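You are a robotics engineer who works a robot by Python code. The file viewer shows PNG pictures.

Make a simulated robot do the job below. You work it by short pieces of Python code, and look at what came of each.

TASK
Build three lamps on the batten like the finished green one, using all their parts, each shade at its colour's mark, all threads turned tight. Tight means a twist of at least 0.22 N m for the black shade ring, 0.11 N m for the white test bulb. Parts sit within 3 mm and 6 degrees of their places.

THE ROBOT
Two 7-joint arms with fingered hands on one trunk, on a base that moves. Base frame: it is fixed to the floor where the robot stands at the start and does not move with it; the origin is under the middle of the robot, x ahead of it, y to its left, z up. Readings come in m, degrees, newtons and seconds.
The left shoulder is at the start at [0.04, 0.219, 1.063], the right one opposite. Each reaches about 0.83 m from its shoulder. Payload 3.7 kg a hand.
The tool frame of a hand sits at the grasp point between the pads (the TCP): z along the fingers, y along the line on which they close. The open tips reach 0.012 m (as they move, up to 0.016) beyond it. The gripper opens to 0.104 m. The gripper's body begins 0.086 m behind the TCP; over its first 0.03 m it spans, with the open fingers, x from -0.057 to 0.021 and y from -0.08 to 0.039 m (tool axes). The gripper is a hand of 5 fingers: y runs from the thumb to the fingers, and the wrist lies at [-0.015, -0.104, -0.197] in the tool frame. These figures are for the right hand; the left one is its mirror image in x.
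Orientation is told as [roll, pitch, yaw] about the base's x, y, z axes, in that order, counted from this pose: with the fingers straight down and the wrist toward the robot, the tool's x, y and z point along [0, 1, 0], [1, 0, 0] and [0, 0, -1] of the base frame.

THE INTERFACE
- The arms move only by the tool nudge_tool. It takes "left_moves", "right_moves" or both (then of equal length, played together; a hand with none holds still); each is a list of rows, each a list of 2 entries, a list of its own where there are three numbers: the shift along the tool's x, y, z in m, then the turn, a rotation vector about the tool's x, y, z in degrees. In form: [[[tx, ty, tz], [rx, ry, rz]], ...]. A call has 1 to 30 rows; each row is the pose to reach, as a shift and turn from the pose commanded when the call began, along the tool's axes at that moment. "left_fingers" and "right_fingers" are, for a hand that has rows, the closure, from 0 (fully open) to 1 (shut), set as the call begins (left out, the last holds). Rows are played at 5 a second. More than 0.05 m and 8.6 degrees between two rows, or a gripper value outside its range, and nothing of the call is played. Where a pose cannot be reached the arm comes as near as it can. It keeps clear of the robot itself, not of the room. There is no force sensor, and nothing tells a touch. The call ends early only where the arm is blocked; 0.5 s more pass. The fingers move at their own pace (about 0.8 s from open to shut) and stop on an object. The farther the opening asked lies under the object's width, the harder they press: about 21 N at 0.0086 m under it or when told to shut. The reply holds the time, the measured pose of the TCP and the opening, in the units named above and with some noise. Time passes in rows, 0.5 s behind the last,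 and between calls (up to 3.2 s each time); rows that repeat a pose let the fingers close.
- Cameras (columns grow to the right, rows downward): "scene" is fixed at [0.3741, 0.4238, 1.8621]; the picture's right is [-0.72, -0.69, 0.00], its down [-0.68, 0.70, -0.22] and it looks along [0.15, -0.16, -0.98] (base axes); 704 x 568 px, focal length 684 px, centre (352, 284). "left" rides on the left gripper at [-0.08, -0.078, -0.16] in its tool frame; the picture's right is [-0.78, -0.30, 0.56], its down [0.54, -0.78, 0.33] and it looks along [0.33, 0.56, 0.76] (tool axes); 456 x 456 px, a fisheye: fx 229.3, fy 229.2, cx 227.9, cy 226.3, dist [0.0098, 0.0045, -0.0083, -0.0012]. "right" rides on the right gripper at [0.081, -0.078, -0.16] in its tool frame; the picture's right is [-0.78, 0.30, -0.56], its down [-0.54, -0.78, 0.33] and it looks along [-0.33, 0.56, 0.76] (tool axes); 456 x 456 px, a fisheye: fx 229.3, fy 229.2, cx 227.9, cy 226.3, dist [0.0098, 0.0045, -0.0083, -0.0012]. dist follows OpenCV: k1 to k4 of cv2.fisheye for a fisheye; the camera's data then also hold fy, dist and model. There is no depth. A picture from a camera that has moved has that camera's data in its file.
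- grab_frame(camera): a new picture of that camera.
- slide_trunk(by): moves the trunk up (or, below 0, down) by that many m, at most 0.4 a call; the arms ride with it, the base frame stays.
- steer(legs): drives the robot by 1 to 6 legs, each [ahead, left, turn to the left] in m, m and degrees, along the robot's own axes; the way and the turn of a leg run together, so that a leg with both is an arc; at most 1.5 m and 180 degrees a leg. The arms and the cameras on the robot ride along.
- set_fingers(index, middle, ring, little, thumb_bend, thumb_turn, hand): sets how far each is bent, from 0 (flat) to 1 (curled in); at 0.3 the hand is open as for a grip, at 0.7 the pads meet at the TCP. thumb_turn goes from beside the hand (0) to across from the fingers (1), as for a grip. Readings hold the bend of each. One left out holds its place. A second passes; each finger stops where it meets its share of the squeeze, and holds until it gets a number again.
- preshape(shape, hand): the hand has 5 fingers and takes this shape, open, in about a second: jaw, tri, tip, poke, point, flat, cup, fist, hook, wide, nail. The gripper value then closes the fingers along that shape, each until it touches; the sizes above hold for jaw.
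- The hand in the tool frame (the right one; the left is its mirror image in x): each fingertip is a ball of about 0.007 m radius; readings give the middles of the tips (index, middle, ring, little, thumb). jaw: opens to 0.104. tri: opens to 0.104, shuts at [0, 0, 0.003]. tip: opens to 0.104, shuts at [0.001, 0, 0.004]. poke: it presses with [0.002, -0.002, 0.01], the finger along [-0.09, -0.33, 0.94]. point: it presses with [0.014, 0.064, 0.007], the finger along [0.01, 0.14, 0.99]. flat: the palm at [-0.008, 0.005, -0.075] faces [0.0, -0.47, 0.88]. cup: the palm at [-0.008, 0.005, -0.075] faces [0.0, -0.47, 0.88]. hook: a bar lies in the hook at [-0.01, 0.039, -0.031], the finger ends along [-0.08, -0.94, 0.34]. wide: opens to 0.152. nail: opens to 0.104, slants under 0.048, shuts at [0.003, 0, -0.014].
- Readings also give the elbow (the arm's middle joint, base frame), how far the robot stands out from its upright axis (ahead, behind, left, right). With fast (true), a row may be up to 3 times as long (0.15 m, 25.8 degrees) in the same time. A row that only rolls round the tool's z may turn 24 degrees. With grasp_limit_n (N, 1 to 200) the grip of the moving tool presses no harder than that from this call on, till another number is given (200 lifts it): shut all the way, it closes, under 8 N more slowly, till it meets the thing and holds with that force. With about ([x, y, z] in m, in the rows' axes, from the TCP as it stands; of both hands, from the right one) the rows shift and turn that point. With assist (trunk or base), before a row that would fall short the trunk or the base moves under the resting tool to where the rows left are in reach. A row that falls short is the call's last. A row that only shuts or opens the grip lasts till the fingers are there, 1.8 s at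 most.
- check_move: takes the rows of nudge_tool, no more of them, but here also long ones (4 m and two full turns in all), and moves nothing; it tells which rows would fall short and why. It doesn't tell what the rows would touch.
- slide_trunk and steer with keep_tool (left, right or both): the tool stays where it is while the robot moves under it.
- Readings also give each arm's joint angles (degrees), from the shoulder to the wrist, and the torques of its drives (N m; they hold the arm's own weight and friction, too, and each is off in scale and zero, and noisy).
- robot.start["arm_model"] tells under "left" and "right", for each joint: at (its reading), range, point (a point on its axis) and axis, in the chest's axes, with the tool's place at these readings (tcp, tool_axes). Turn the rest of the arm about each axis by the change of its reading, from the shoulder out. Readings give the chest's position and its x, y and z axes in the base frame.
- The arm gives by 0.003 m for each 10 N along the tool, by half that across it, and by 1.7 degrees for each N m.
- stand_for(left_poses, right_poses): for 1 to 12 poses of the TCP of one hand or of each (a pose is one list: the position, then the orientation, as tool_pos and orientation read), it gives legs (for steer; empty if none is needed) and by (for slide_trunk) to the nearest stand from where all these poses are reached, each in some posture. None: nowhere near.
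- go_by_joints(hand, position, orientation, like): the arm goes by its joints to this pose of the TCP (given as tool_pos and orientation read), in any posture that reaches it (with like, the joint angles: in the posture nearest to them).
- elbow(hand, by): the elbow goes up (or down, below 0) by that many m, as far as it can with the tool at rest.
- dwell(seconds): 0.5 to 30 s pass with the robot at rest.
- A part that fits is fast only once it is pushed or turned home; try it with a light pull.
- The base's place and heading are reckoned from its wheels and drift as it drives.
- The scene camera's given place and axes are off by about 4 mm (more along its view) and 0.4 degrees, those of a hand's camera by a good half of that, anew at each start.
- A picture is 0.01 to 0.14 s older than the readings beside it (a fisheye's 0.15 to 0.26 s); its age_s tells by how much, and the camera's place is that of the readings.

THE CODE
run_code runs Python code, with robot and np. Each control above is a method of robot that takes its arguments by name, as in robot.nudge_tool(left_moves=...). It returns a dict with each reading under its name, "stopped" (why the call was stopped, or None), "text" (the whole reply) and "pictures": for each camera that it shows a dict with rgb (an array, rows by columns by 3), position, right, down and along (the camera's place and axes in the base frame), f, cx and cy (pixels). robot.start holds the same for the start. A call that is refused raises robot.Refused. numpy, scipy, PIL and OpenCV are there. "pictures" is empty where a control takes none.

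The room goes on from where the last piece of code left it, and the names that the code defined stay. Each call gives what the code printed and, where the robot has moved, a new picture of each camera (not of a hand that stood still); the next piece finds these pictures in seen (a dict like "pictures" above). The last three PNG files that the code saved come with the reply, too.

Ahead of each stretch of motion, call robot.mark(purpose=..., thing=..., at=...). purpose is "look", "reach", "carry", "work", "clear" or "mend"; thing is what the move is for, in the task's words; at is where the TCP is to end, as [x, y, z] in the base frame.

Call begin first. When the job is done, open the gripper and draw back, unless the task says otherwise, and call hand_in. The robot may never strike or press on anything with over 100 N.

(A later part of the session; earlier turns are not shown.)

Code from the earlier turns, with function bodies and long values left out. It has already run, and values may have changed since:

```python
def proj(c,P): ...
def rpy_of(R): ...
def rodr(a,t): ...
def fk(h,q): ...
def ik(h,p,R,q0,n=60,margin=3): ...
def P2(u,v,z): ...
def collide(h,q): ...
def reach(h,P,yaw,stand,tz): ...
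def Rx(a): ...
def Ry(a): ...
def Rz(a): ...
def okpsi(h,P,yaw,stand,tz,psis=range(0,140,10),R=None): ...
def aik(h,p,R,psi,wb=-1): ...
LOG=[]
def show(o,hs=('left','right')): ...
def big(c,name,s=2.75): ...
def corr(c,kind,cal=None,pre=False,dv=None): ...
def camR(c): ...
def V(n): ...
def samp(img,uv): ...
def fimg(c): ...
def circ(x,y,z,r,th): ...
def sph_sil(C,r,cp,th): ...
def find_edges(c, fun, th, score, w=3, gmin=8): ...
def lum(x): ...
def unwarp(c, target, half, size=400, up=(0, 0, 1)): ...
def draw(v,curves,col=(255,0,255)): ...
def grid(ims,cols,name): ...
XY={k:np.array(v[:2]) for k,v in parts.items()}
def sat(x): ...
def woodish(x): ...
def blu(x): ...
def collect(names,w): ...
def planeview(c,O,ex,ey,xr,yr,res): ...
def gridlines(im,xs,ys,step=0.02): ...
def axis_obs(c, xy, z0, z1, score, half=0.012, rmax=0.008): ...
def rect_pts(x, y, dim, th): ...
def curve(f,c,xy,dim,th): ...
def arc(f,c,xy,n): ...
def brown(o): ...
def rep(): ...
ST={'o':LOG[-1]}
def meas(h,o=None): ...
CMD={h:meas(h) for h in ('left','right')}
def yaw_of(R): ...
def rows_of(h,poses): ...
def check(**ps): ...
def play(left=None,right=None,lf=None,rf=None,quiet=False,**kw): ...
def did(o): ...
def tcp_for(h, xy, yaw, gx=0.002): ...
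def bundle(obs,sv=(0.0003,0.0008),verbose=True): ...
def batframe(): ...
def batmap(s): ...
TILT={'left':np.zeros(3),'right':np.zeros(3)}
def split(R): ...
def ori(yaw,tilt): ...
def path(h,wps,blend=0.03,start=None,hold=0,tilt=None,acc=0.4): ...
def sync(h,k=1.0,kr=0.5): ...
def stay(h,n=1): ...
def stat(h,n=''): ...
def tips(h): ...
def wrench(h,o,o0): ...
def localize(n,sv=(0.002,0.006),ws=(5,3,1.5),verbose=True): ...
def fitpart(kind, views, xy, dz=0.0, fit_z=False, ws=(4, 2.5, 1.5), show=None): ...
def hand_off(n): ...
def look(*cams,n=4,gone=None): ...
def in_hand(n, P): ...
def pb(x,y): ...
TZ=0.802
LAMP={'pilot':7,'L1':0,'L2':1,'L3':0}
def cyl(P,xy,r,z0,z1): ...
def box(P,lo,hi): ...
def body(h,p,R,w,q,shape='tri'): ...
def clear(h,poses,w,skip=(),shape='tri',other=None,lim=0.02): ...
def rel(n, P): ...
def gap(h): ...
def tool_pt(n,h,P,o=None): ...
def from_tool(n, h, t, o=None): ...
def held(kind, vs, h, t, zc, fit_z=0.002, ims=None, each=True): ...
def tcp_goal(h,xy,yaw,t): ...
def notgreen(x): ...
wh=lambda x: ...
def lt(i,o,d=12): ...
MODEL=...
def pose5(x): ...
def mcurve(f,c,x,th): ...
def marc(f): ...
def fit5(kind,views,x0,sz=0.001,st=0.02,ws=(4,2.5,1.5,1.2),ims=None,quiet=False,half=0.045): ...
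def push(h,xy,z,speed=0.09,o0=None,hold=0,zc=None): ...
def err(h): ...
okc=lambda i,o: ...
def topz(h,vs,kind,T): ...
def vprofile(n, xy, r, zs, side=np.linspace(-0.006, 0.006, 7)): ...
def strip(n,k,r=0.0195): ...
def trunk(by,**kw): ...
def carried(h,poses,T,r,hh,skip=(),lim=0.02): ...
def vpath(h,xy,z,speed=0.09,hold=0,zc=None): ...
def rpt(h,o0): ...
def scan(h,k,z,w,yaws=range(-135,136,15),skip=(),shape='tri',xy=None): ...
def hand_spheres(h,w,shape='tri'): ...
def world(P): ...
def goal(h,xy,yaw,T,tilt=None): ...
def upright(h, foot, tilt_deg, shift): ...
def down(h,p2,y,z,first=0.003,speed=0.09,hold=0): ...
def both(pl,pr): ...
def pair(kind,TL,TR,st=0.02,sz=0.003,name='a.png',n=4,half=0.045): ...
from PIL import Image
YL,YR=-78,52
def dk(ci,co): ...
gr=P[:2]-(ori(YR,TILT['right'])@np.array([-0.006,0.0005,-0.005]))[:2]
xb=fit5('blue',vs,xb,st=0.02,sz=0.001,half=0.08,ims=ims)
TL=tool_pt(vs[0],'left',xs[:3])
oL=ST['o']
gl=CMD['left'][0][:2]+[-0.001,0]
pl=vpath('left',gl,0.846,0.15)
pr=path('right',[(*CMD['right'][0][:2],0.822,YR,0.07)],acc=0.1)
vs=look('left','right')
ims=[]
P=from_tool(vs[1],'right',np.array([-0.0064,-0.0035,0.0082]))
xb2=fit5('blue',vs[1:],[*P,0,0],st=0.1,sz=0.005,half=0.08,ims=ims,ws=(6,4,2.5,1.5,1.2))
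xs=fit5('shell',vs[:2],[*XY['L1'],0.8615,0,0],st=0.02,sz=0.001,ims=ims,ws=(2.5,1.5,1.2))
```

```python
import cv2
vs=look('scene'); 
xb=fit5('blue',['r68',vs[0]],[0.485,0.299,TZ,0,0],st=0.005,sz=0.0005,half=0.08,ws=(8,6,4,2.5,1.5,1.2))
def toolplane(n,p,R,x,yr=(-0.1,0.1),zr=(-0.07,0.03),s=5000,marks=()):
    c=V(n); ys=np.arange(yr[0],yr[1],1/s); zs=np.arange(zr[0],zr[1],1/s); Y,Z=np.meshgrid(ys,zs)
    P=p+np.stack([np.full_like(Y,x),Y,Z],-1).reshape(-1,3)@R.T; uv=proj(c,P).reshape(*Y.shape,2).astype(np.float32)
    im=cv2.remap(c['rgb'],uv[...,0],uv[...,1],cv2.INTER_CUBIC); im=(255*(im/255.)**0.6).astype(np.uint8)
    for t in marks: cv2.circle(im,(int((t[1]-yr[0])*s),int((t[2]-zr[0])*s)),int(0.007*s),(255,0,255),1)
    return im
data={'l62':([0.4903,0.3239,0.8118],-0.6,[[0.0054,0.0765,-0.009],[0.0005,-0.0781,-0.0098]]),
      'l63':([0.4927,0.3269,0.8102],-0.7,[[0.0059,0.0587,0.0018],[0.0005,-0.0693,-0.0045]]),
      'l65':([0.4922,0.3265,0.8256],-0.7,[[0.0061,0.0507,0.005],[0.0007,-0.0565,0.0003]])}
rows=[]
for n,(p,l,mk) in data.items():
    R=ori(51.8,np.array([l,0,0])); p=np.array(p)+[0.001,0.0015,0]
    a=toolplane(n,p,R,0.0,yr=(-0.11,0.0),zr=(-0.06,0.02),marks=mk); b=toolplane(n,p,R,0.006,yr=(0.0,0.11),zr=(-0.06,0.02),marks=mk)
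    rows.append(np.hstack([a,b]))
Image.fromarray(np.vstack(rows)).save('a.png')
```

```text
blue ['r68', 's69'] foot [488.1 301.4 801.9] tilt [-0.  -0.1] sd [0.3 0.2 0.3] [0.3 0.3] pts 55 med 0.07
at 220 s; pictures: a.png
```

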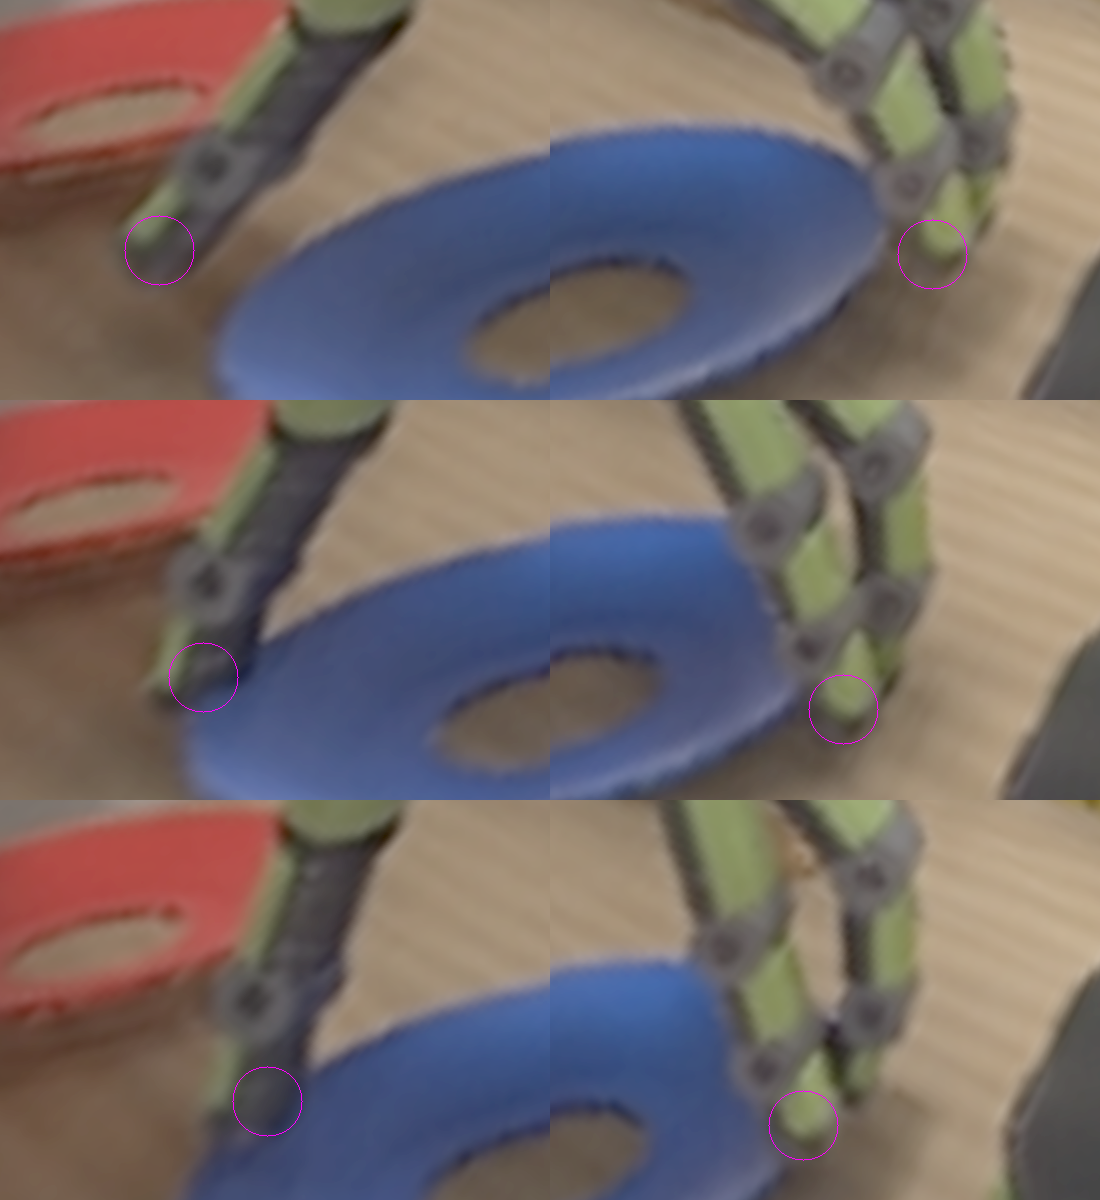

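```python
for o in LOG[-12:]:
    if o.get('right_shape')=='wide': print(o['time'],o['right_bend'],o['right_fingertips'][1],o['right_fingertips'][4])
robot.mark(purpose='mend',thing='blue shade',at=[xb[0],xb[1],0.84])
TILT['right']=np.array([5.0,0,0])
gr=goal('right',xb[:2],YR,np.array([-0.006,0.007,-0.004]))
cr=CMD['right'][0]
pr=path('right',[(cr[0],cr[1],0.835,YR,0.25,0.008),(*gr,0.842,YR,0.3)])
pl=vpath('left',CMD['left'][0][:2],0.8835,0.3)
play(left=pl,right=pr,quiet=True); rpt('left',oL); stat('right')
o=did(robot.set_fingers(index=0.17,middle=0.17,ring=0.17,little=0.15,thumb_bend=0.2,thumb_turn=1.0,hand='right'))
print(o['right_fingertips'],o['right_bend'],o['right_opening'],o['right_shape']); rpt('left',oL)
vs=look('left','right'); ims=[]
xs=fit5('shell',vs[:2],[*XY['L1'],0.8615,0,0],st=0.02,sz=0.001,ims=ims,ws=(2.5,1.5,1.2))
xb=fit5('blue',vs[1:],xb,st=0.005,sz=0.0005,half=0.09,ims=ims)
print('shade in tool',tool_pt(vs[1],'right',xb[:3]+[0,0,0.0135]).round(4))
grid(ims,2,'a.png')
```

```text
201.7 [0.15, 0.17, 0.2, 0.14, 0.0, 1.0] [-0.0114, 0.0814, -0.0128] [-0.001, -0.083, -0.0144]
203.4 [0.19, 0.2, 0.18, 0.06, 0.0, 1.0] [-0.0104, 0.0771, -0.0084] [0.0005, -0.0781, -0.0098]
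204.4 [0.31, 0.29, 0.31, 0.31, 0.07, 1.0] [-0.0111, 0.0606, 0.0022] [0.0005, -0.0693, -0.0045]
206.4 [0.35, 0.33, 0.32, 0.33, 0.36, 1.0] [-0.0111, 0.0555, 0.0045] [0.0007, -0.0565, 0.0003]
210.2 [0.18, 0.19, 0.17, 0.06, 0.0, 1.0] [-0.0107, 0.0783, -0.0086] [0.0, -0.0789, -0.0109]
214.0 [0.18, 0.19, 0.17, 0.05, 0.0, 1.0] [-0.0119, 0.0782, -0.0093] [0.0, -0.0789, -0.0109]
214.5 [0.18, 0.19, 0.17, 0.05, 0.0, 1.0] [-0.0119, 0.0782, -0.0093] [0.0, -0.0789, -0.0109]
215.6 [0.29, 0.3, 0.33, 0.34, 0.04, 1.0] [-0.0114, 0.0594, 0.0032] [0.0004, -0.0695, -0.0043]
217.3 [0.3, 0.3, 0.32, 0.35, 0.27, 1.0] [-0.0114, 0.0594, 0.0032] [-0.0002, -0.0676, -0.0042]
219.8 [0.31, 0.31, 0.31, 0.32, 0.33, 0.97] [-0.0113, 0.0578, 0.0043] [0.0009, -0.0595, 0.0017]
  left t 221.9 at [0.7742, 0.4198, 0.8805] err [-0.2 -0.8 -3. ] lean [-1.6  0.1] F [ 3.3 -1.2 -8. ] gap [ 0.0444 -0.0035]
t 221.9 rows  right [0.4771, 0.2992, 0.8402] yaw 51.9 lean [ 4.8 -0. ] err [ 0.2  1.4 -1.8] open 0.0974 q [39, 40, -83, 137, 24, -74, 41] tq [7.51, 0.7, 3.91, 4.26, -0.48, 0.54, 0.08] chest z 1.211
[[0.0083, 0.0736, -0.0048], [-0.0118, 0.077, 0.0001], [-0.0285, 0.077, -0.0072], [-0.046, 0.0587, -0.0199], [0.0005, -0.0667, -0.0013]] [0.19, 0.2, 0.17, 0.27, 0.19, 0.97] 0.1269 fingers
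  left t 223.2 at [0.7742, 0.4198, 0.8806] err [-0.2 -0.8 -2.9] lean [-1.6  0.1] F [ 4.1 -1.3 -8.6] gap [ 0.0444 -0.0035]
l70 pts 166 med 0.17 dv [-1.1  0.8 -0.2 -0.1  3.8 -1.5]
   hand off [0.6 1.2 0.5]
r70 pts 191 med 0.11 dv [ 0.5 -0.2  1.  -0.7  0.9  0.9]
   hand off [ 1.   0.3 -0.5]
shell ['l70', 'r70'] foot [770.6 425.  862.9] tilt [0.7 1. ] sd [0.3 0.3 0.3] [0.5 0.6] pts 105 med 0.15
blue ['r70'] foot [488.1 301.5 802. ] tilt [-0.  -0.1] sd [0.3 0.3 0.5] [0.3 0.3] pts 24 med 0.07
shade in tool [-0.0066  0.0096  0.0235]
at 223 s; pictures: scene, right, left, a.png
```

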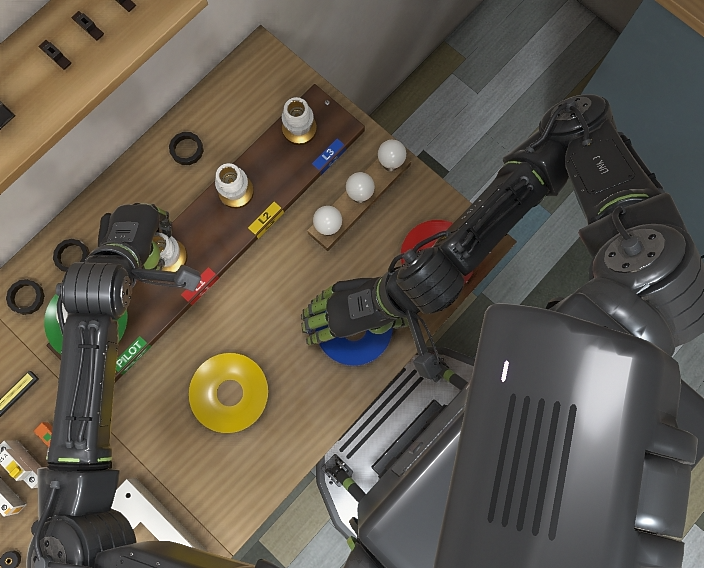

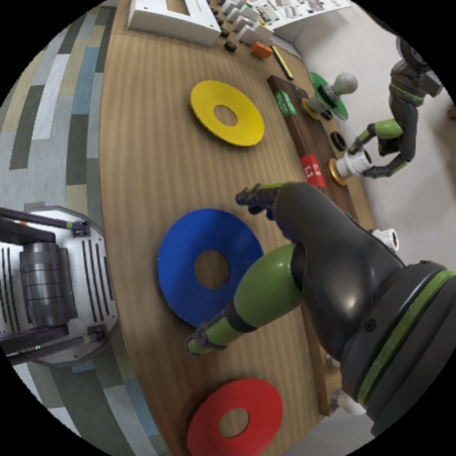

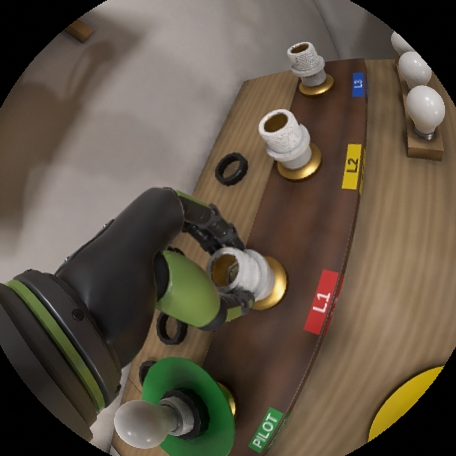

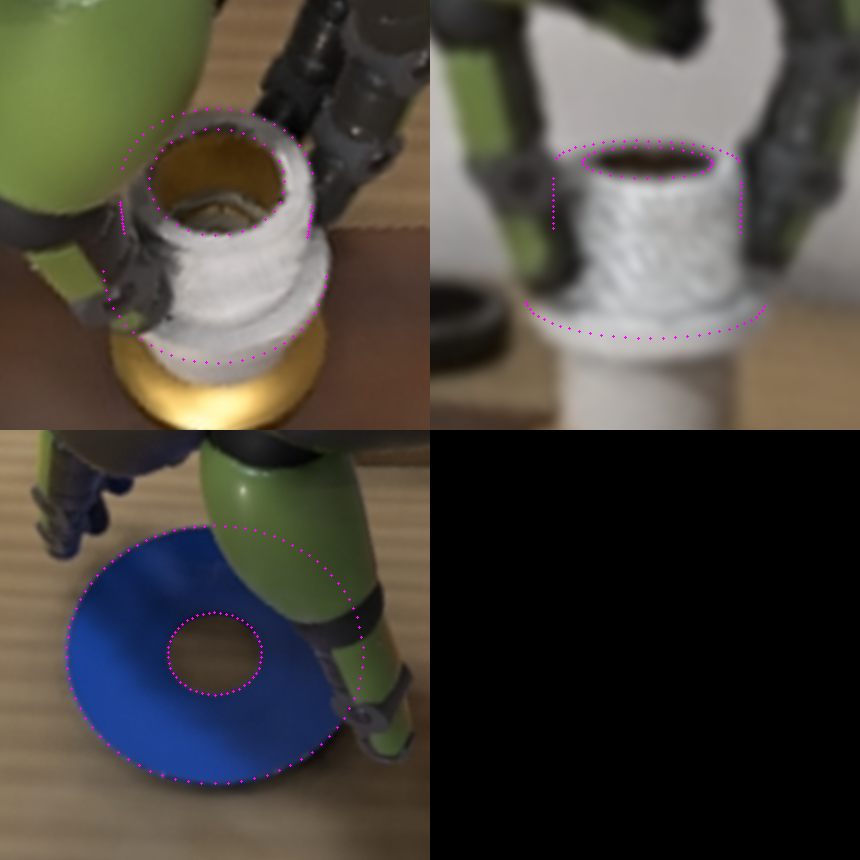

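```python
LAMP['L1']=4
robot.mark(purpose='clear',thing='white sleeve',at=[*XY['L1'],0.935])
play(left=[(CMD['left'][0]+[0,0,-0.0035],CMD['left'][1])],quiet=True)
o=play(left=stay('left'),lf=0.33,quiet=True)
print(o['right_fingertips'],o['right_bend'],o['right_opening'],o['right_shape'],gap('left'))
R=meas('right')[1]; print((np.array(o['right_fingertips'])@R.T*1000).round(1))
```

```text
[[0.0073, 0.077, -0.0058], [-0.0107, 0.0812, -0.0007], [-0.0285, 0.077, -0.0072], [-0.0472, 0.0678, -0.0264], [0.0008, -0.0687, -0.0009]] [0.17, 0.17, 0.17, 0.14, 0.19, 0.98] 0.129 fingers (np.float64(0.08535000000000001), np.float64(-0.0002249999999999995))
[[ 41.9  65.3  -0.5]
 [ 58.4  57.1  -6. ]
 [ 70.1  43.3   0.9]
 [ 80.2  25.8  20.8]
 [-42.8 -53.3   6.5]]
at 225 s; pictures: scene, left
```

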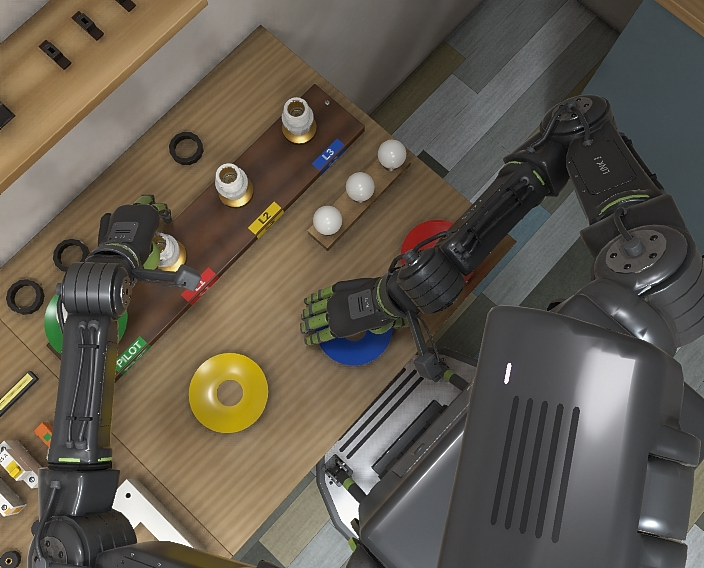

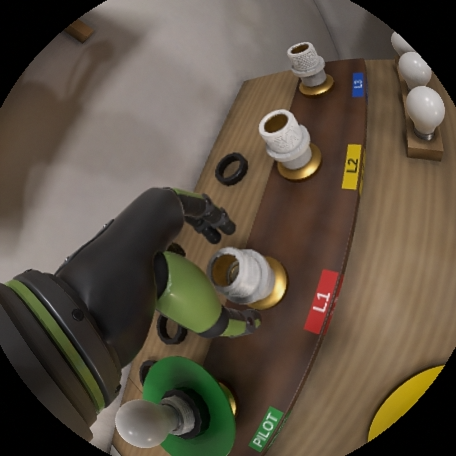

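```python
YL=-35; TILT['left']=np.array([3.0,0,0])
gl=goal('left',XY['yellow'],YL,np.array([0.006,0.007,-0.004])); cl=CMD['left'][0]
pl=path('left',[(cl[0],cl[1],0.935,-45,0.6,0.02),(0.62,0.48,0.915,-37,0.9,0.05),(*gl,0.85,YL,0.6)])
clear('left',pl,0.071,lim=0.05)
robot.mark(purpose='reach',thing='yellow shade',at=[*gl,0.85])
play(left=pl)
o=did(robot.preshape(shape='wide',hand='left'))
robot.mark(purpose='mend',thing='blue shade',at=[xb[0],xb[1],0.811])
o=did(robot.preshape(shape='wide',hand='right'))
print(o['left_fingertips'],o['right_fingertips'])
vs=look('left','right','scene'); ims=[]
xb=fit5('blue',vs,xb,st=0.005,sz=0.0005,half=0.09,ims=ims)
xy_=fit5('yellow',vs,[*XY['yellow'],TZ,0,0],st=0.005,sz=0.0005,half=0.09,ims=ims)
print('blue in tool',tool_pt(vs[1],'right',xb[:3]+[0,0,0.0135]).round(4),'yellow',tool_pt(vs[0],'left',xy_[:3]+[0,0,0.0135]).round(4))
grid(ims,3,'a.png')
```

```text
left 12 rows; near: {'yellow': (20, 11, 0), 'L1': (10, 0, 19)} ik 0.0 q [36, 65, -70, 135, 32, -56, 41]
t 228.3 rows 12 left [0.5439, 0.505, 0.8495] yaw -35.1 lean [ 3.  -0.3] err [-1.6  1.  -0.5] open 0.0699 q [36, 65, -69, 135, 33, -56, 40] tq [6.8, 8.78, 4.01, 3.31, -0.26, 0.37, -0.08] chest z 1.2108
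[[-0.006, 0.0827, -0.0142], [0.0112, 0.0823, -0.0147], [0.0267, 0.0839, -0.017], [0.0448, 0.0768, -0.0362], [0.0006, -0.085, -0.0145]] [[0.0054, 0.0829, -0.0139], [-0.0105, 0.084, -0.0128], [-0.0269, 0.0845, -0.017], [-0.0452, 0.0762, -0.0362], [0.0004, -0.0832, -0.0146]]
l71 pts 155 med 0.14 dv [-0.2  0.7 -1.5  0.6 -1.8 -1.1]
   hand off [-1.   0.7  1.1]
r71 pts 136 med 0.12 dv [ 0.2  0.   1.4 -1.   1.9  0.1]
   hand off [ 0.9  0.2 -1. ]
blue ['l71', 'r71', 's71'] foot [488.1 301.3 801.8] tilt [-0.  -0.1] sd [0.2 0.2 0.3] [0.3 0.3] pts 63 med 0.09
yellow ['l71', 'r71', 's71'] foot [554.9 506.  801.8] tilt [-0.1  0. ] sd [0.2 0.1 0.3] [0.3 0.3] pts 146 med 0.1
blue in tool [-0.0064  0.0103  0.0237] yellow [0.007  0.011  0.0351]
at 230 s; pictures: scene, right, left, a.png
```

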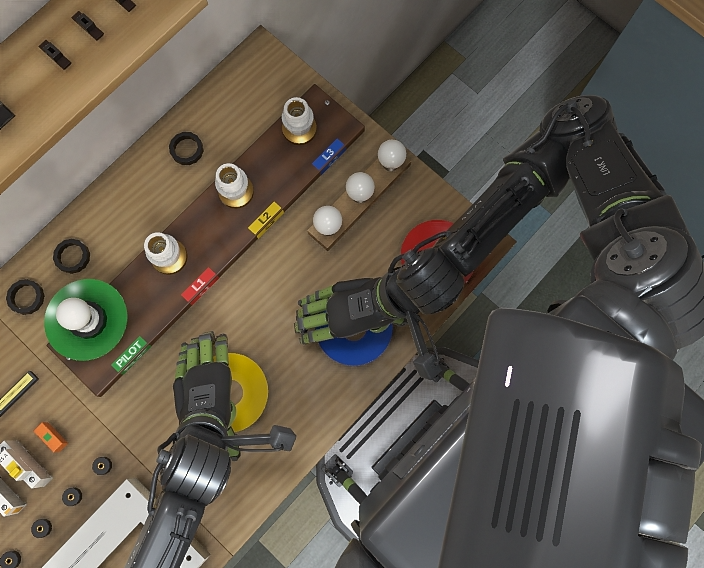

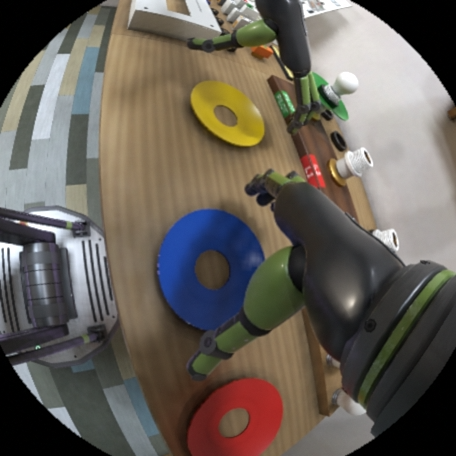

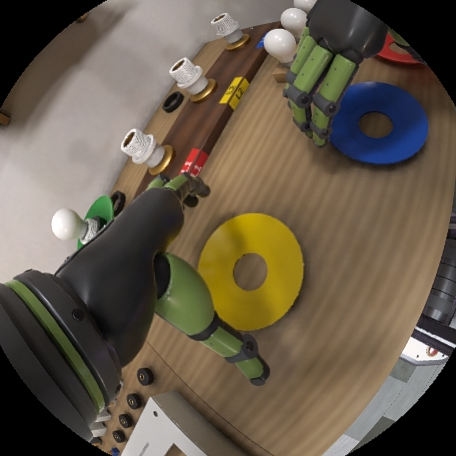

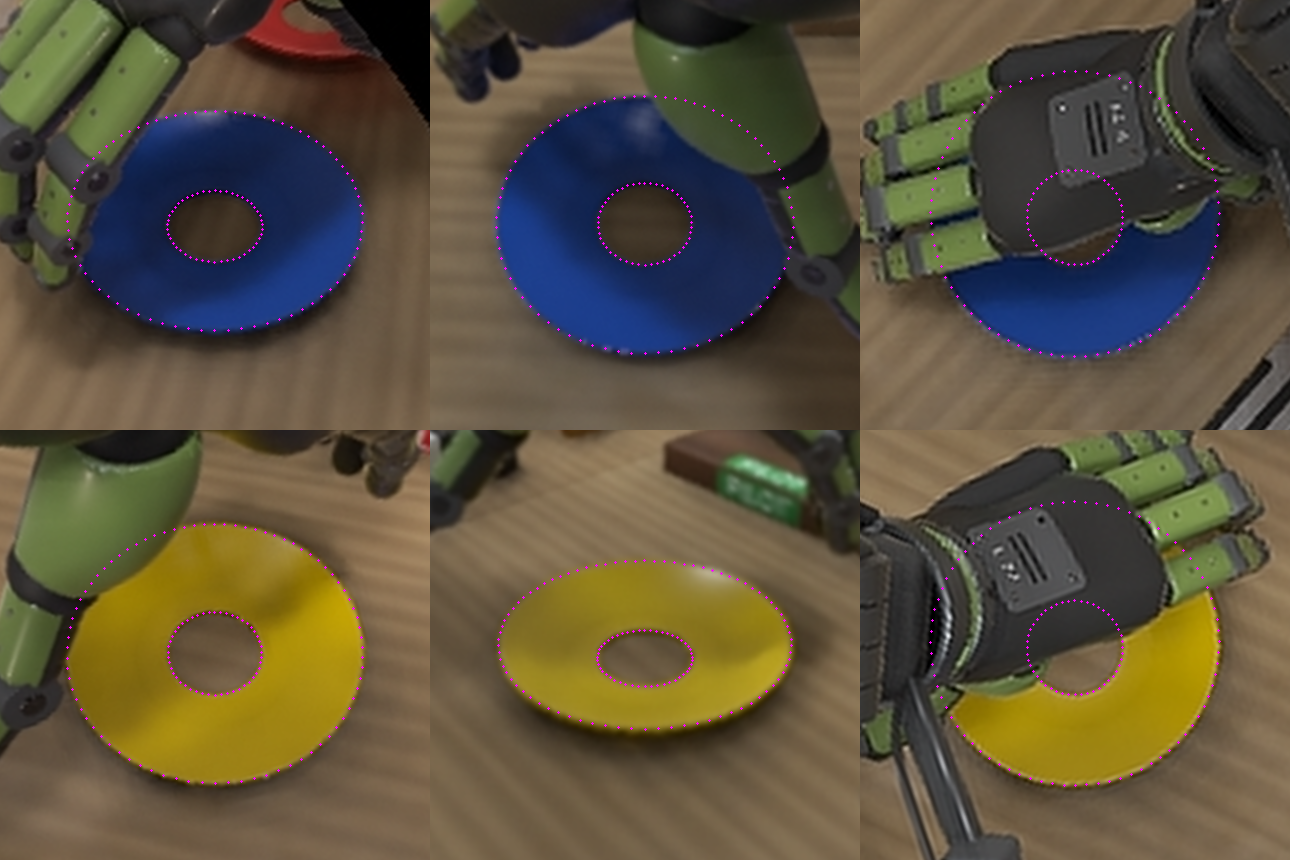

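```python
TILT['right']=np.array([3.7,0,0])
P=rel(vs[1],xb[:3]+[0,0,0.0135]); gr=P[:2]-(ori(YR,TILT['right'])@np.array([-0.006,0.005,-0.008]))[:2]-[0.0004,0.0006]
print(gr,CMD['right'][0])
robot.mark(purpose='reach',thing='blue shade',at=[*gr,0.807])
play(right=path('right',[(*gr,0.829,YR,0.25,0.006),(*gr,0.807,YR,0.15)]),rf=0.09)
def wz(h): 
    p,R=meas(h); return ((p+np.array(ST['o'][h+'_fingertips'])@R.T)[:,2]*1000).round(1)
print(ST['o']['right_fingertips'],wz('right'))
o=did(robot.set_fingers(thumb_bend=0.5,hand='right'))
print(o['right_fingertips'],o['right_bend'],wz('right')); stat('right')
o=did(robot.dwell(seconds=0.5))
print(o['right_fingertips'],o['right_bend'],wz('right')); stat('right')
vs=look('left','right','scene'); ims=[]
P=from_tool(vs[1],'right',np.array([-0.006,0.010,0.005]))
xb2=fit5('blue',vs,[P[0],P[1],TZ,0,0],st=0.05,sz=0.002,half=0.09,ims=ims,ws=(6,4,2.5,1.5,1.2))
print('blue in tool',tool_pt(vs[1],'right',xb2[:3]+[0,0,0.0135]).round(4))
grid(ims,3,'a.png')
```

```text
[0.4783 0.3001] [0.4769 0.2978 0.842 ]
t 232.1 rows 5 right [0.4799, 0.3, 0.806] yaw 51.8 lean [ 3.8 -0. ] err [ 1.6 -0.1 -1. ] open 0.1396 q [36, 40, -84, 132, 19, -68, 39] tq [8.13, 1.78, 3.88, 4.39, -0.34, 0.72, -0.04] chest z 1.2108
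[[0.0069, 0.0751, -0.0087], [-0.0112, 0.0771, -0.0075], [-0.0277, 0.0767, -0.0109], [-0.043, 0.0699, -0.0288], [-0.0002, -0.0769, -0.0092]] [809.7 808.4 811.8 830.1 820.3]
[[0.0069, 0.0751, -0.0087], [-0.0112, 0.0771, -0.0075], [-0.0277, 0.0767, -0.0109], [-0.0429, 0.0698, -0.0298], [-0.0189, -0.0569, -0.0015]] [0.2, 0.2, 0.18, 0.1, 0.16, 1.0] [809.7 808.4 811.8 831.1 811.3]
t 233.4 rows  right [0.48, 0.3, 0.806] yaw 51.8 lean [ 3.8 -0. ] err [ 1.7 -0.1 -1. ] open 0.1205 q [36, 40, -84, 132, 19, -68, 39] tq [7.94, 0.72, 3.68, 3.82, -0.42, 0.6, 0.04] chest z 1.2108
[[0.0069, 0.0751, -0.0087], [-0.0112, 0.0771, -0.0075], [-0.0277, 0.0767, -0.0109], [-0.0438, 0.0715, -0.0304], [-0.0167, -0.0556, -0.0004]] [0.19, 0.2, 0.18, 0.1, 0.1, 1.0] [809.7 808.4 811.8 831.6 810.1]
t 233.9 rows  right [0.4799, 0.2998, 0.806] yaw 51.8 lean [ 3.8 -0. ] err [ 1.6 -0.3 -1. ] open 0.1181 q [36, 40, -84, 132, 19, -68, 39] tq [7.9, 1.72, 3.73, 4.73, -0.37, 0.57, 0.05] chest z 1.2108
l72 pts 117 med 0.13 dv [-0.7  0.8 -1.9  0.1 -0.4 -0.9]
   hand off [-0.9  1.1  1.6]
r72 pts 87 med 0.1 dv [ 0.3 -1.5  2.1 -1.8  1.5 -1.4]
   hand off [ 1.6  1.7 -1.1]
blue ['l72', 'r72', 's72'] foot [493.6 305.5 801.7] tilt [-0.4  0.1] sd [0.3 0.2 0.6] [1.  0.5] pts 61 med 0.18
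blue in tool [-0.0066  0.0101 -0.0109]
at 234 s; pictures: scene, right, a.png
```

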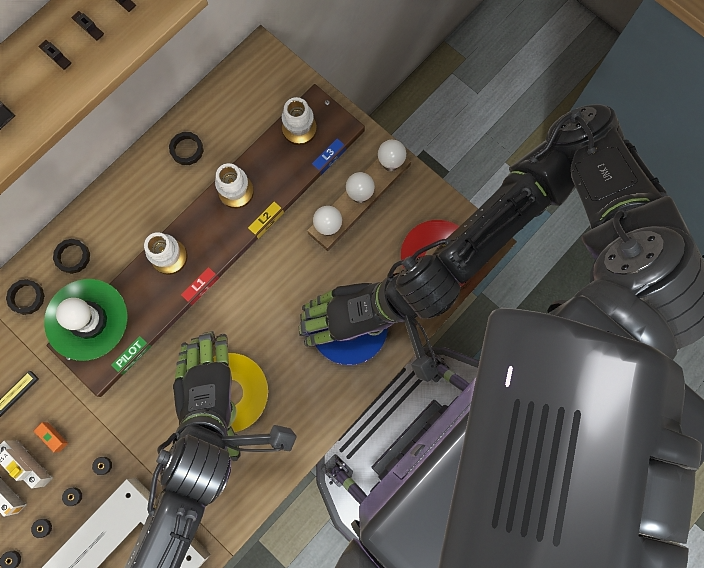

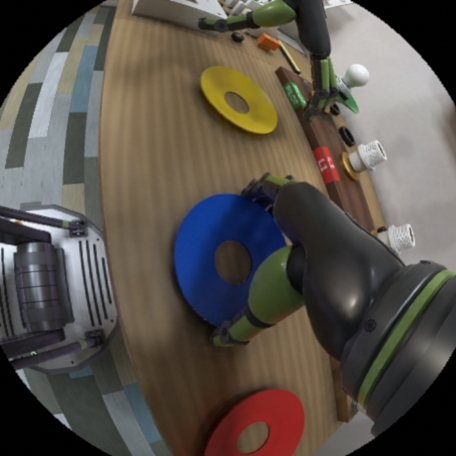

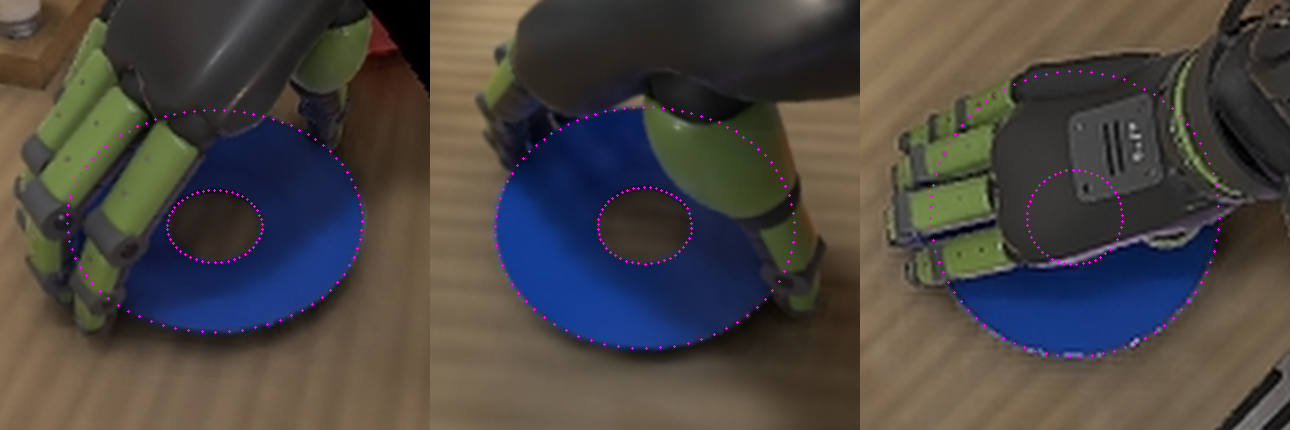

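```python
o=did(robot.dwell(seconds=0.5))
print(o['right_fingertips'],o['right_bend'],wz('right')); stat('right'); print(o['text'][:300])
vs=look('left','right','scene'); ims=[]
xb2=fit5('blue',vs,xb2,st=0.05,sz=0.002,half=0.09,ws=(4,2.5,1.5,1.2))
print('blue in tool',tool_pt(vs[1],'right',xb2[:3]+[0,0,0.0135]).round(4))
p,R=meas('right')
grid([draw(unwarp(V(n),p+R@np.array(t),0.035,500),[]) for t in ([-0.015,-0.055,-0.01],[-0.005,0.075,-0.015]) for n in vs[:2]],2,'a.png')
```

```text
[[0.0069, 0.0751, -0.0087], [-0.0112, 0.0771, -0.0075], [-0.0277, 0.0767, -0.0109], [-0.0438, 0.0715, -0.0304], [-0.0159, -0.0582, -0.0016]] [0.19, 0.2, 0.18, 0.1, 0.08, 1.0] [809.7 808.4 811.8 831.6 811.5]
t 234.4 rows  right [0.48, 0.3, 0.806] yaw 51.8 lean [ 3.8 -0. ] err [ 1.7 -0.1 -1. ] open 0.1214 q [36, 40, -84, 132, 19, -68, 39] tq [7.32, 1.83, 3.79, 4.49, -0.48, 0.59, 0.02] chest z 1.2108
time: 234.4
left_tool_pos: [0.5442, 0.5049, 0.8497]
left_orientation: [-0.3, 3.0, -35.1]
left_opening: 0.1516
left_shape: wide
left_bend: [0.14, 0.16, 0.13, 0.01, 0.0, 1.0]
left_fingertips: [[-0.006, 0.0827, -0.0142], [0.0112, 0.0823, -0.0147], [0.0267, 0.0839, -0.017], [0.0448, 0.0768, -0.0362], [0
l73 pts 109 med 0.14 dv [-0.6  0.7 -1.8  0.1 -0.7 -1. ]
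   hand off [-0.9  1.   1.6]
r73 pts 86 med 0.09 dv [ 0.4 -1.5  2.  -2.2  1.4 -1.4]
   hand off [ 1.6  1.7 -0.9]
blue ['l73', 'r73', 's73'] foot [493.6 305.5 801.8] tilt [-0.4  0.2] sd [0.3 0.2 0.6] [0.9 0.5] pts 61 med 0.12
blue in tool [-0.0067  0.0099 -0.0108]
at 234 s; pictures: scene, a.png
```

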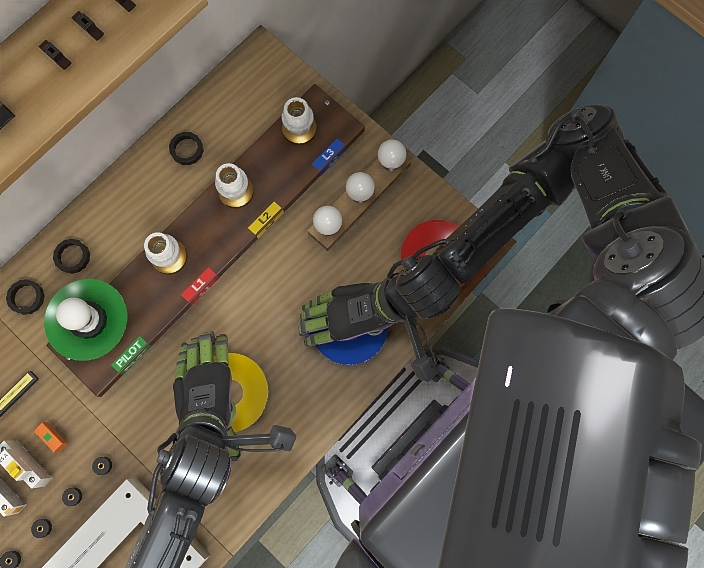

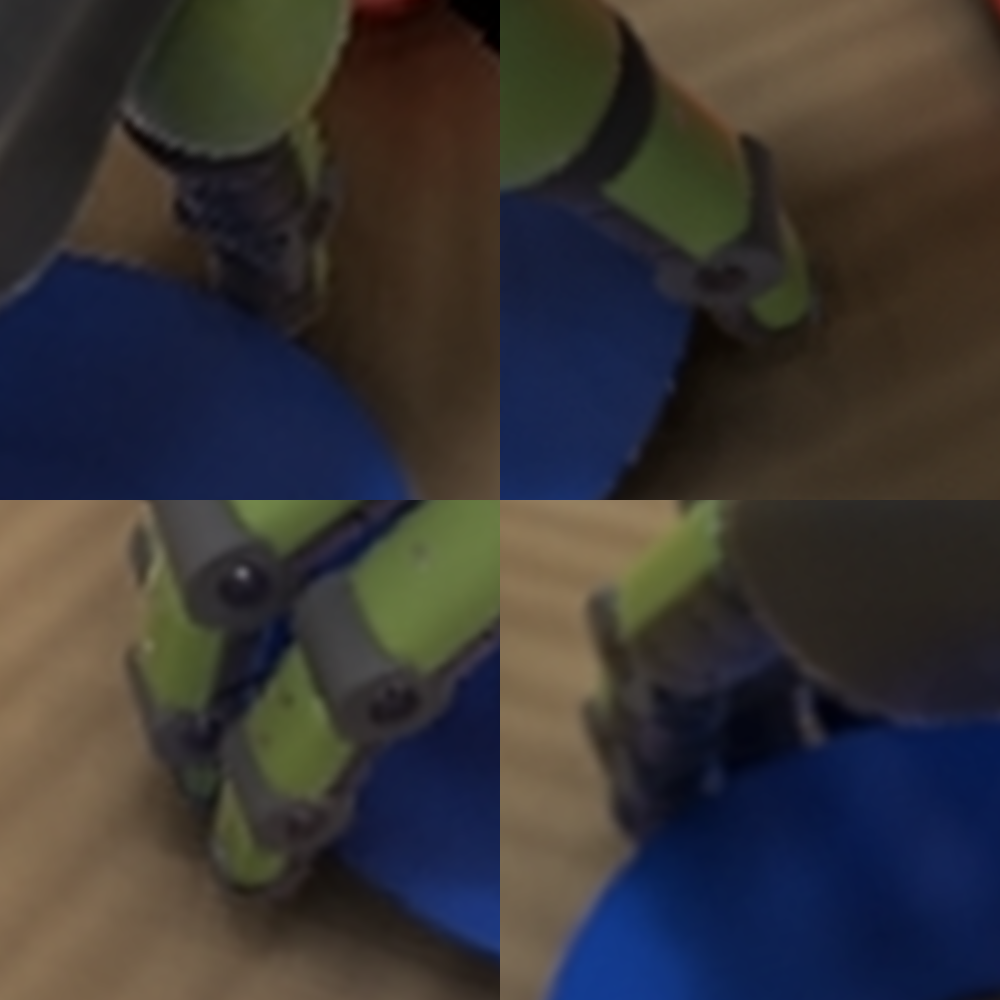

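```python
p,R=meas('right')
ims=[draw(unwarp(V(n),p+R@np.array([-0.015,-0.055,-0.01]),0.025,400),[]) for n in ('r72','r73','l72','l73')]
a=[(255*(np.asarray(i)/255.)**0.5).astype(np.uint8) for i in ims]
d1=np.clip(128+4*(a[0].astype(int)-a[1]),0,255).astype(np.uint8); d2=np.clip(128+4*(a[2].astype(int)-a[3]),0,255).astype(np.uint8)
Image.fromarray(np.vstack([np.hstack([a[0],a[1],d1]),np.hstack([a[2],a[3],d2])])).save('a.png')
print(o['text'])
```

```text
time: 234.4
left_tool_pos: [0.5442, 0.5049, 0.8497]
left_orientation: [-0.3, 3.0, -35.1]
left_opening: 0.1516
left_shape: wide
left_bend: [0.14, 0.16, 0.13, 0.01, 0.0, 1.0]
left_fingertips: [[-0.006, 0.0827, -0.0142], [0.0112, 0.0823, -0.0147], [0.0267, 0.0839, -0.017], [0.0448, 0.0768, -0.0362], [0.0006, -0.085, -0.0145]]
left_joint angles: [35.7, 65.1, -69.3, 135.3, 33.0, -56.5, 39.7]
left_joint torques: [6.25, 9.49, 4.11, 3.31, -0.39, 0.52, -0.01]
left_elbow: [0.3521, 0.8308, 1.0959]
right_tool_pos: [0.48, 0.3, 0.806]
right_orientation: [0.0, 3.8, 51.8]
right_opening: 0.1214
right_shape: fingers
right_bend: [0.19, 0.2, 0.18, 0.1, 0.08, 1.0]
right_fingertips: [[0.0069, 0.0751, -0.0087], [-0.0112, 0.0771, -0.0075], [-0.0277, 0.0767, -0.0109], [-0.0438, 0.0715, -0.0304], [-0.0159, -0.0582, -0.0016]]
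right_joint angles: [35.6, 40.1, -84.2, 132.0, 19.0, -67.6, 39.4]
right_joint torques: [7.32, 1.83, 3.79, 4.49, -0.48, 0.59, 0.02]
right_elbow: [0.4104, -0.0742, 1.0039]
trunk travel left (down, up): [-0.449, 0.023]
robot x, y, heading: [0.217, 0.3356, 0.6]
stands out: [0.427, 0.308, 0.566, 0.472]
chest position: [0.2196, 0.3357, 1.2108]
chest axes: [[1.0, 0.0035, -0.001], [-0.0035, 1.0, -0.0007], [0.001, 0.0007, 1.0]]
at 234 s; pictures: a.png
```

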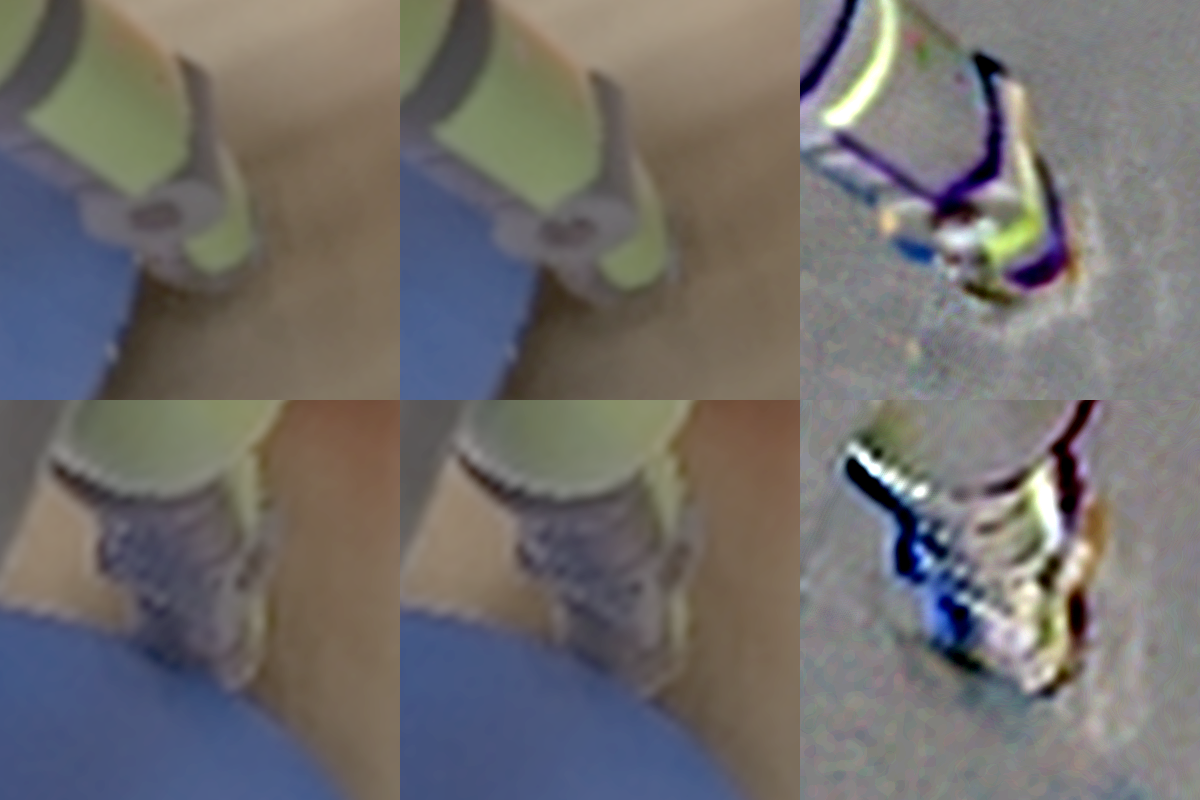

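```python
o=did(robot.set_fingers(thumb_bend=0.5,thumb_turn=1.0,hand='right'))
print(o['time'],o['right_fingertips'],o['right_bend'],wz('right'),err('right')*1000)
for i in range(2):
    o=did(robot.dwell(seconds=0.5))
    print(o['time'],o['right_fingertips'],o['right_bend'],wz('right'),err('right')*1000)
vs=look('left','right','scene'); ims=[]
xb2=fit5('blue',vs,xb2,st=0.05,sz=0.002,half=0.09,ws=(4,2.5,1.5,1.2))
print('blue in tool',tool_pt(vs[1],'right',xb2[:3]+[0,0,0.0135]).round(4))
p,R=meas('right')
grid([draw(unwarp(V(n),p+R@np.array(t),0.035,500),[]) for t in ([-0.015,-0.055,-0.01],[-0.005,0.075,-0.015]) for n in vs[:2]],2,'a.png')
```

```text
235.6 [[0.0069, 0.0751, -0.0087], [-0.0112, 0.0771, -0.0075], [-0.0277, 0.0767, -0.0109], [-0.0438, 0.0718, -0.0306], [-0.0007, -0.0566, 0.0024]] [0.19, 0.2, 0.18, 0.09, 0.33, 1.0] [809.8 808.5 811.9 831.9 807.5] [ 1.8086 -0.1318 -0.9   ]
236.1 [[0.0069, 0.0751, -0.0087], [-0.0112, 0.0771, -0.0075], [-0.0277, 0.0767, -0.0109], [-0.0438, 0.0718, -0.0306], [-0.004, -0.0574, 0.0018]] [0.19, 0.2, 0.18, 0.09, 0.33, 1.0] [809.7 808.4 811.8 831.8 808. ] [ 1.7086 -0.1318 -1.    ]
236.6 [[0.0069, 0.0751, -0.0087], [-0.0112, 0.0771, -0.0075], [-0.0277, 0.0767, -0.0109], [-0.0438, 0.0718, -0.0306], [-0.004, -0.0574, 0.0018]] [0.19, 0.2, 0.18, 0.09, 0.33, 1.0] [809.7 808.4 811.8 831.8 808. ] [ 1.7086 -0.1318 -1.    ]
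l74 pts 109 med 0.14 dv [-0.5  0.8 -1.8  0.3 -0.7 -0.9]
   hand off [-1.   1.   1.5]
r74 pts 75 med 0.12 dv [ 0.1 -1.3  2.  -1.9  1.9 -2. ]
   hand off [ 1.4  1.6 -1.2]
blue ['l74', 'r74', 's74'] foot [493.4 306.4 801.7] tilt [-0.1 -0.9] sd [0.4 0.4 1.4] [1.4 1.1] pts 57 med 0.08
blue in tool [-0.0059  0.0107 -0.011 ]
at 237 s; pictures: scene, a.png
```

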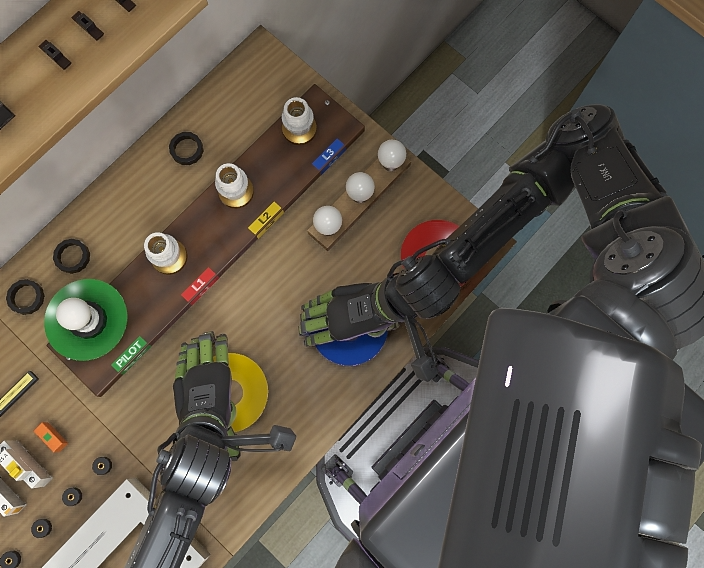

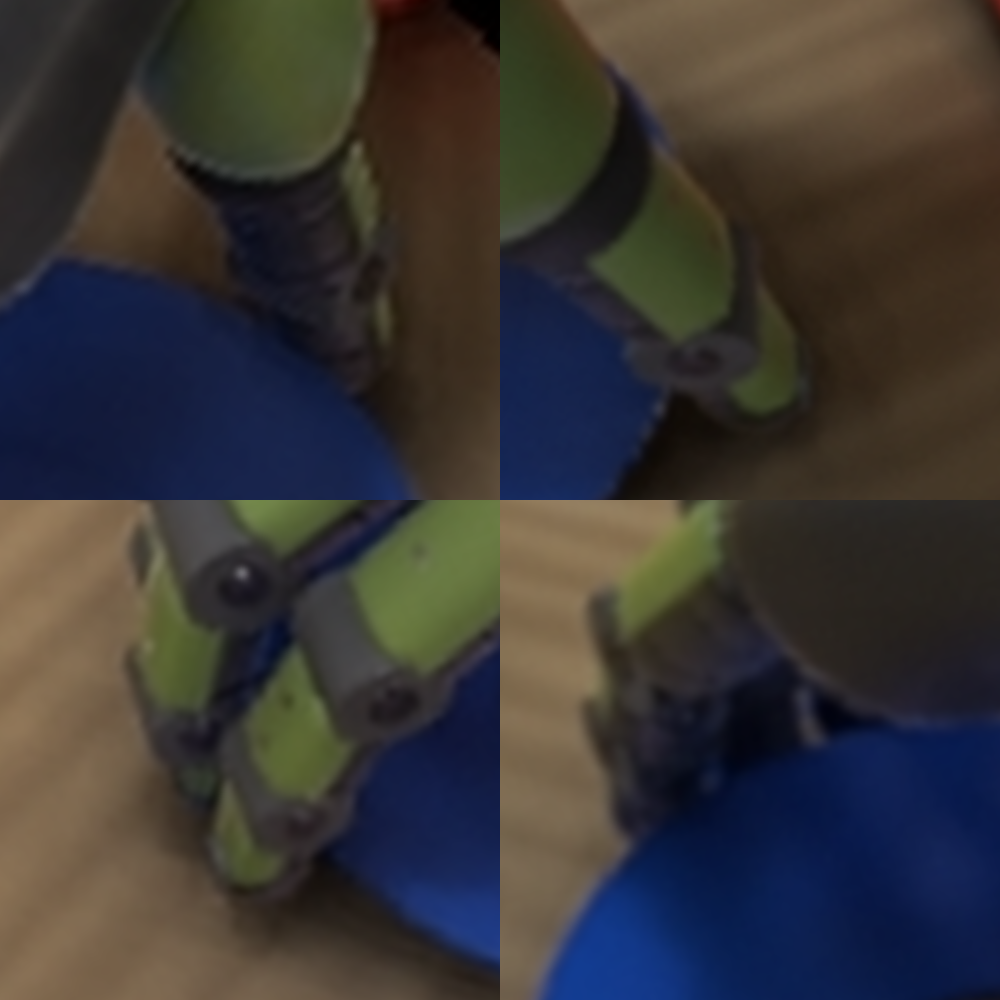

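```python
robot.mark(purpose='carry',thing='blue shade',at=[*XY['L3'],0.875])
play(right=path('right',[(*CMD['right'][0][:2],0.818,YR,0.06)],acc=0.1))
o=ST['o']; print(o['time'],o['right_fingertips'],o['right_bend'])
vs=look('left','right','scene'); ims=[]
P=from_tool(vs[1],'right',np.array([-0.006,0.0107,-0.011]))-[0,0,0.0135]; print(P)
xb3=fit5('blue',vs,[*P,0,0],st=0.1,sz=0.005,half=0.09,ws=(8,6,4,2.5,1.5,1.2),ims=ims)
print('blue in tool',tool_pt(vs[1],'right',xb3[:3]+[0,0,0.0135]).round(4))
grid(ims,3,'a.png')
```

```text
t 237.9 rows 5 right [0.4792, 0.2986, 0.8172] yaw 51.8 lean [ 3.8 -0. ] err [ 0.9 -1.5 -0.8] open 0.119 q [36, 40, -84, 134, 20, -69, 40] tq [8.03, 1.8, 4.0, 4.43, -0.35, 0.73, 0.03] chest z 1.2108
237.9 [[0.0069, 0.0751, -0.0087], [-0.0112, 0.0771, -0.0075], [-0.0277, 0.0767, -0.0109], [-0.0438, 0.0718, -0.0306], [-0.004, -0.0574, 0.0018]] [0.2, 0.2, 0.18, 0.09, 0.33, 1.0]
l75 pts 136 med 0.14 dv [-0.4  0.5 -1.8 -0.1 -0.8 -0.8]
   hand off [-1.   0.7  1.5]
r75 pts 94 med 0.11 dv [-0.2 -1.8  2.6  0.3  3.4 -1. ]
   hand off [ 1.5  2.2 -1.7]
[0.493  0.306  0.8127]
blue ['l75', 'r75', 's75'] foot [493.2 306.4 802.6] tilt [-1.  -0.4] sd [0.3 0.2 1. ] [0.9 0.9] pts 61 med 0.07
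blue in tool [-0.0058  0.0118 -0.0009]
at 238 s; pictures: scene, right, a.png
```

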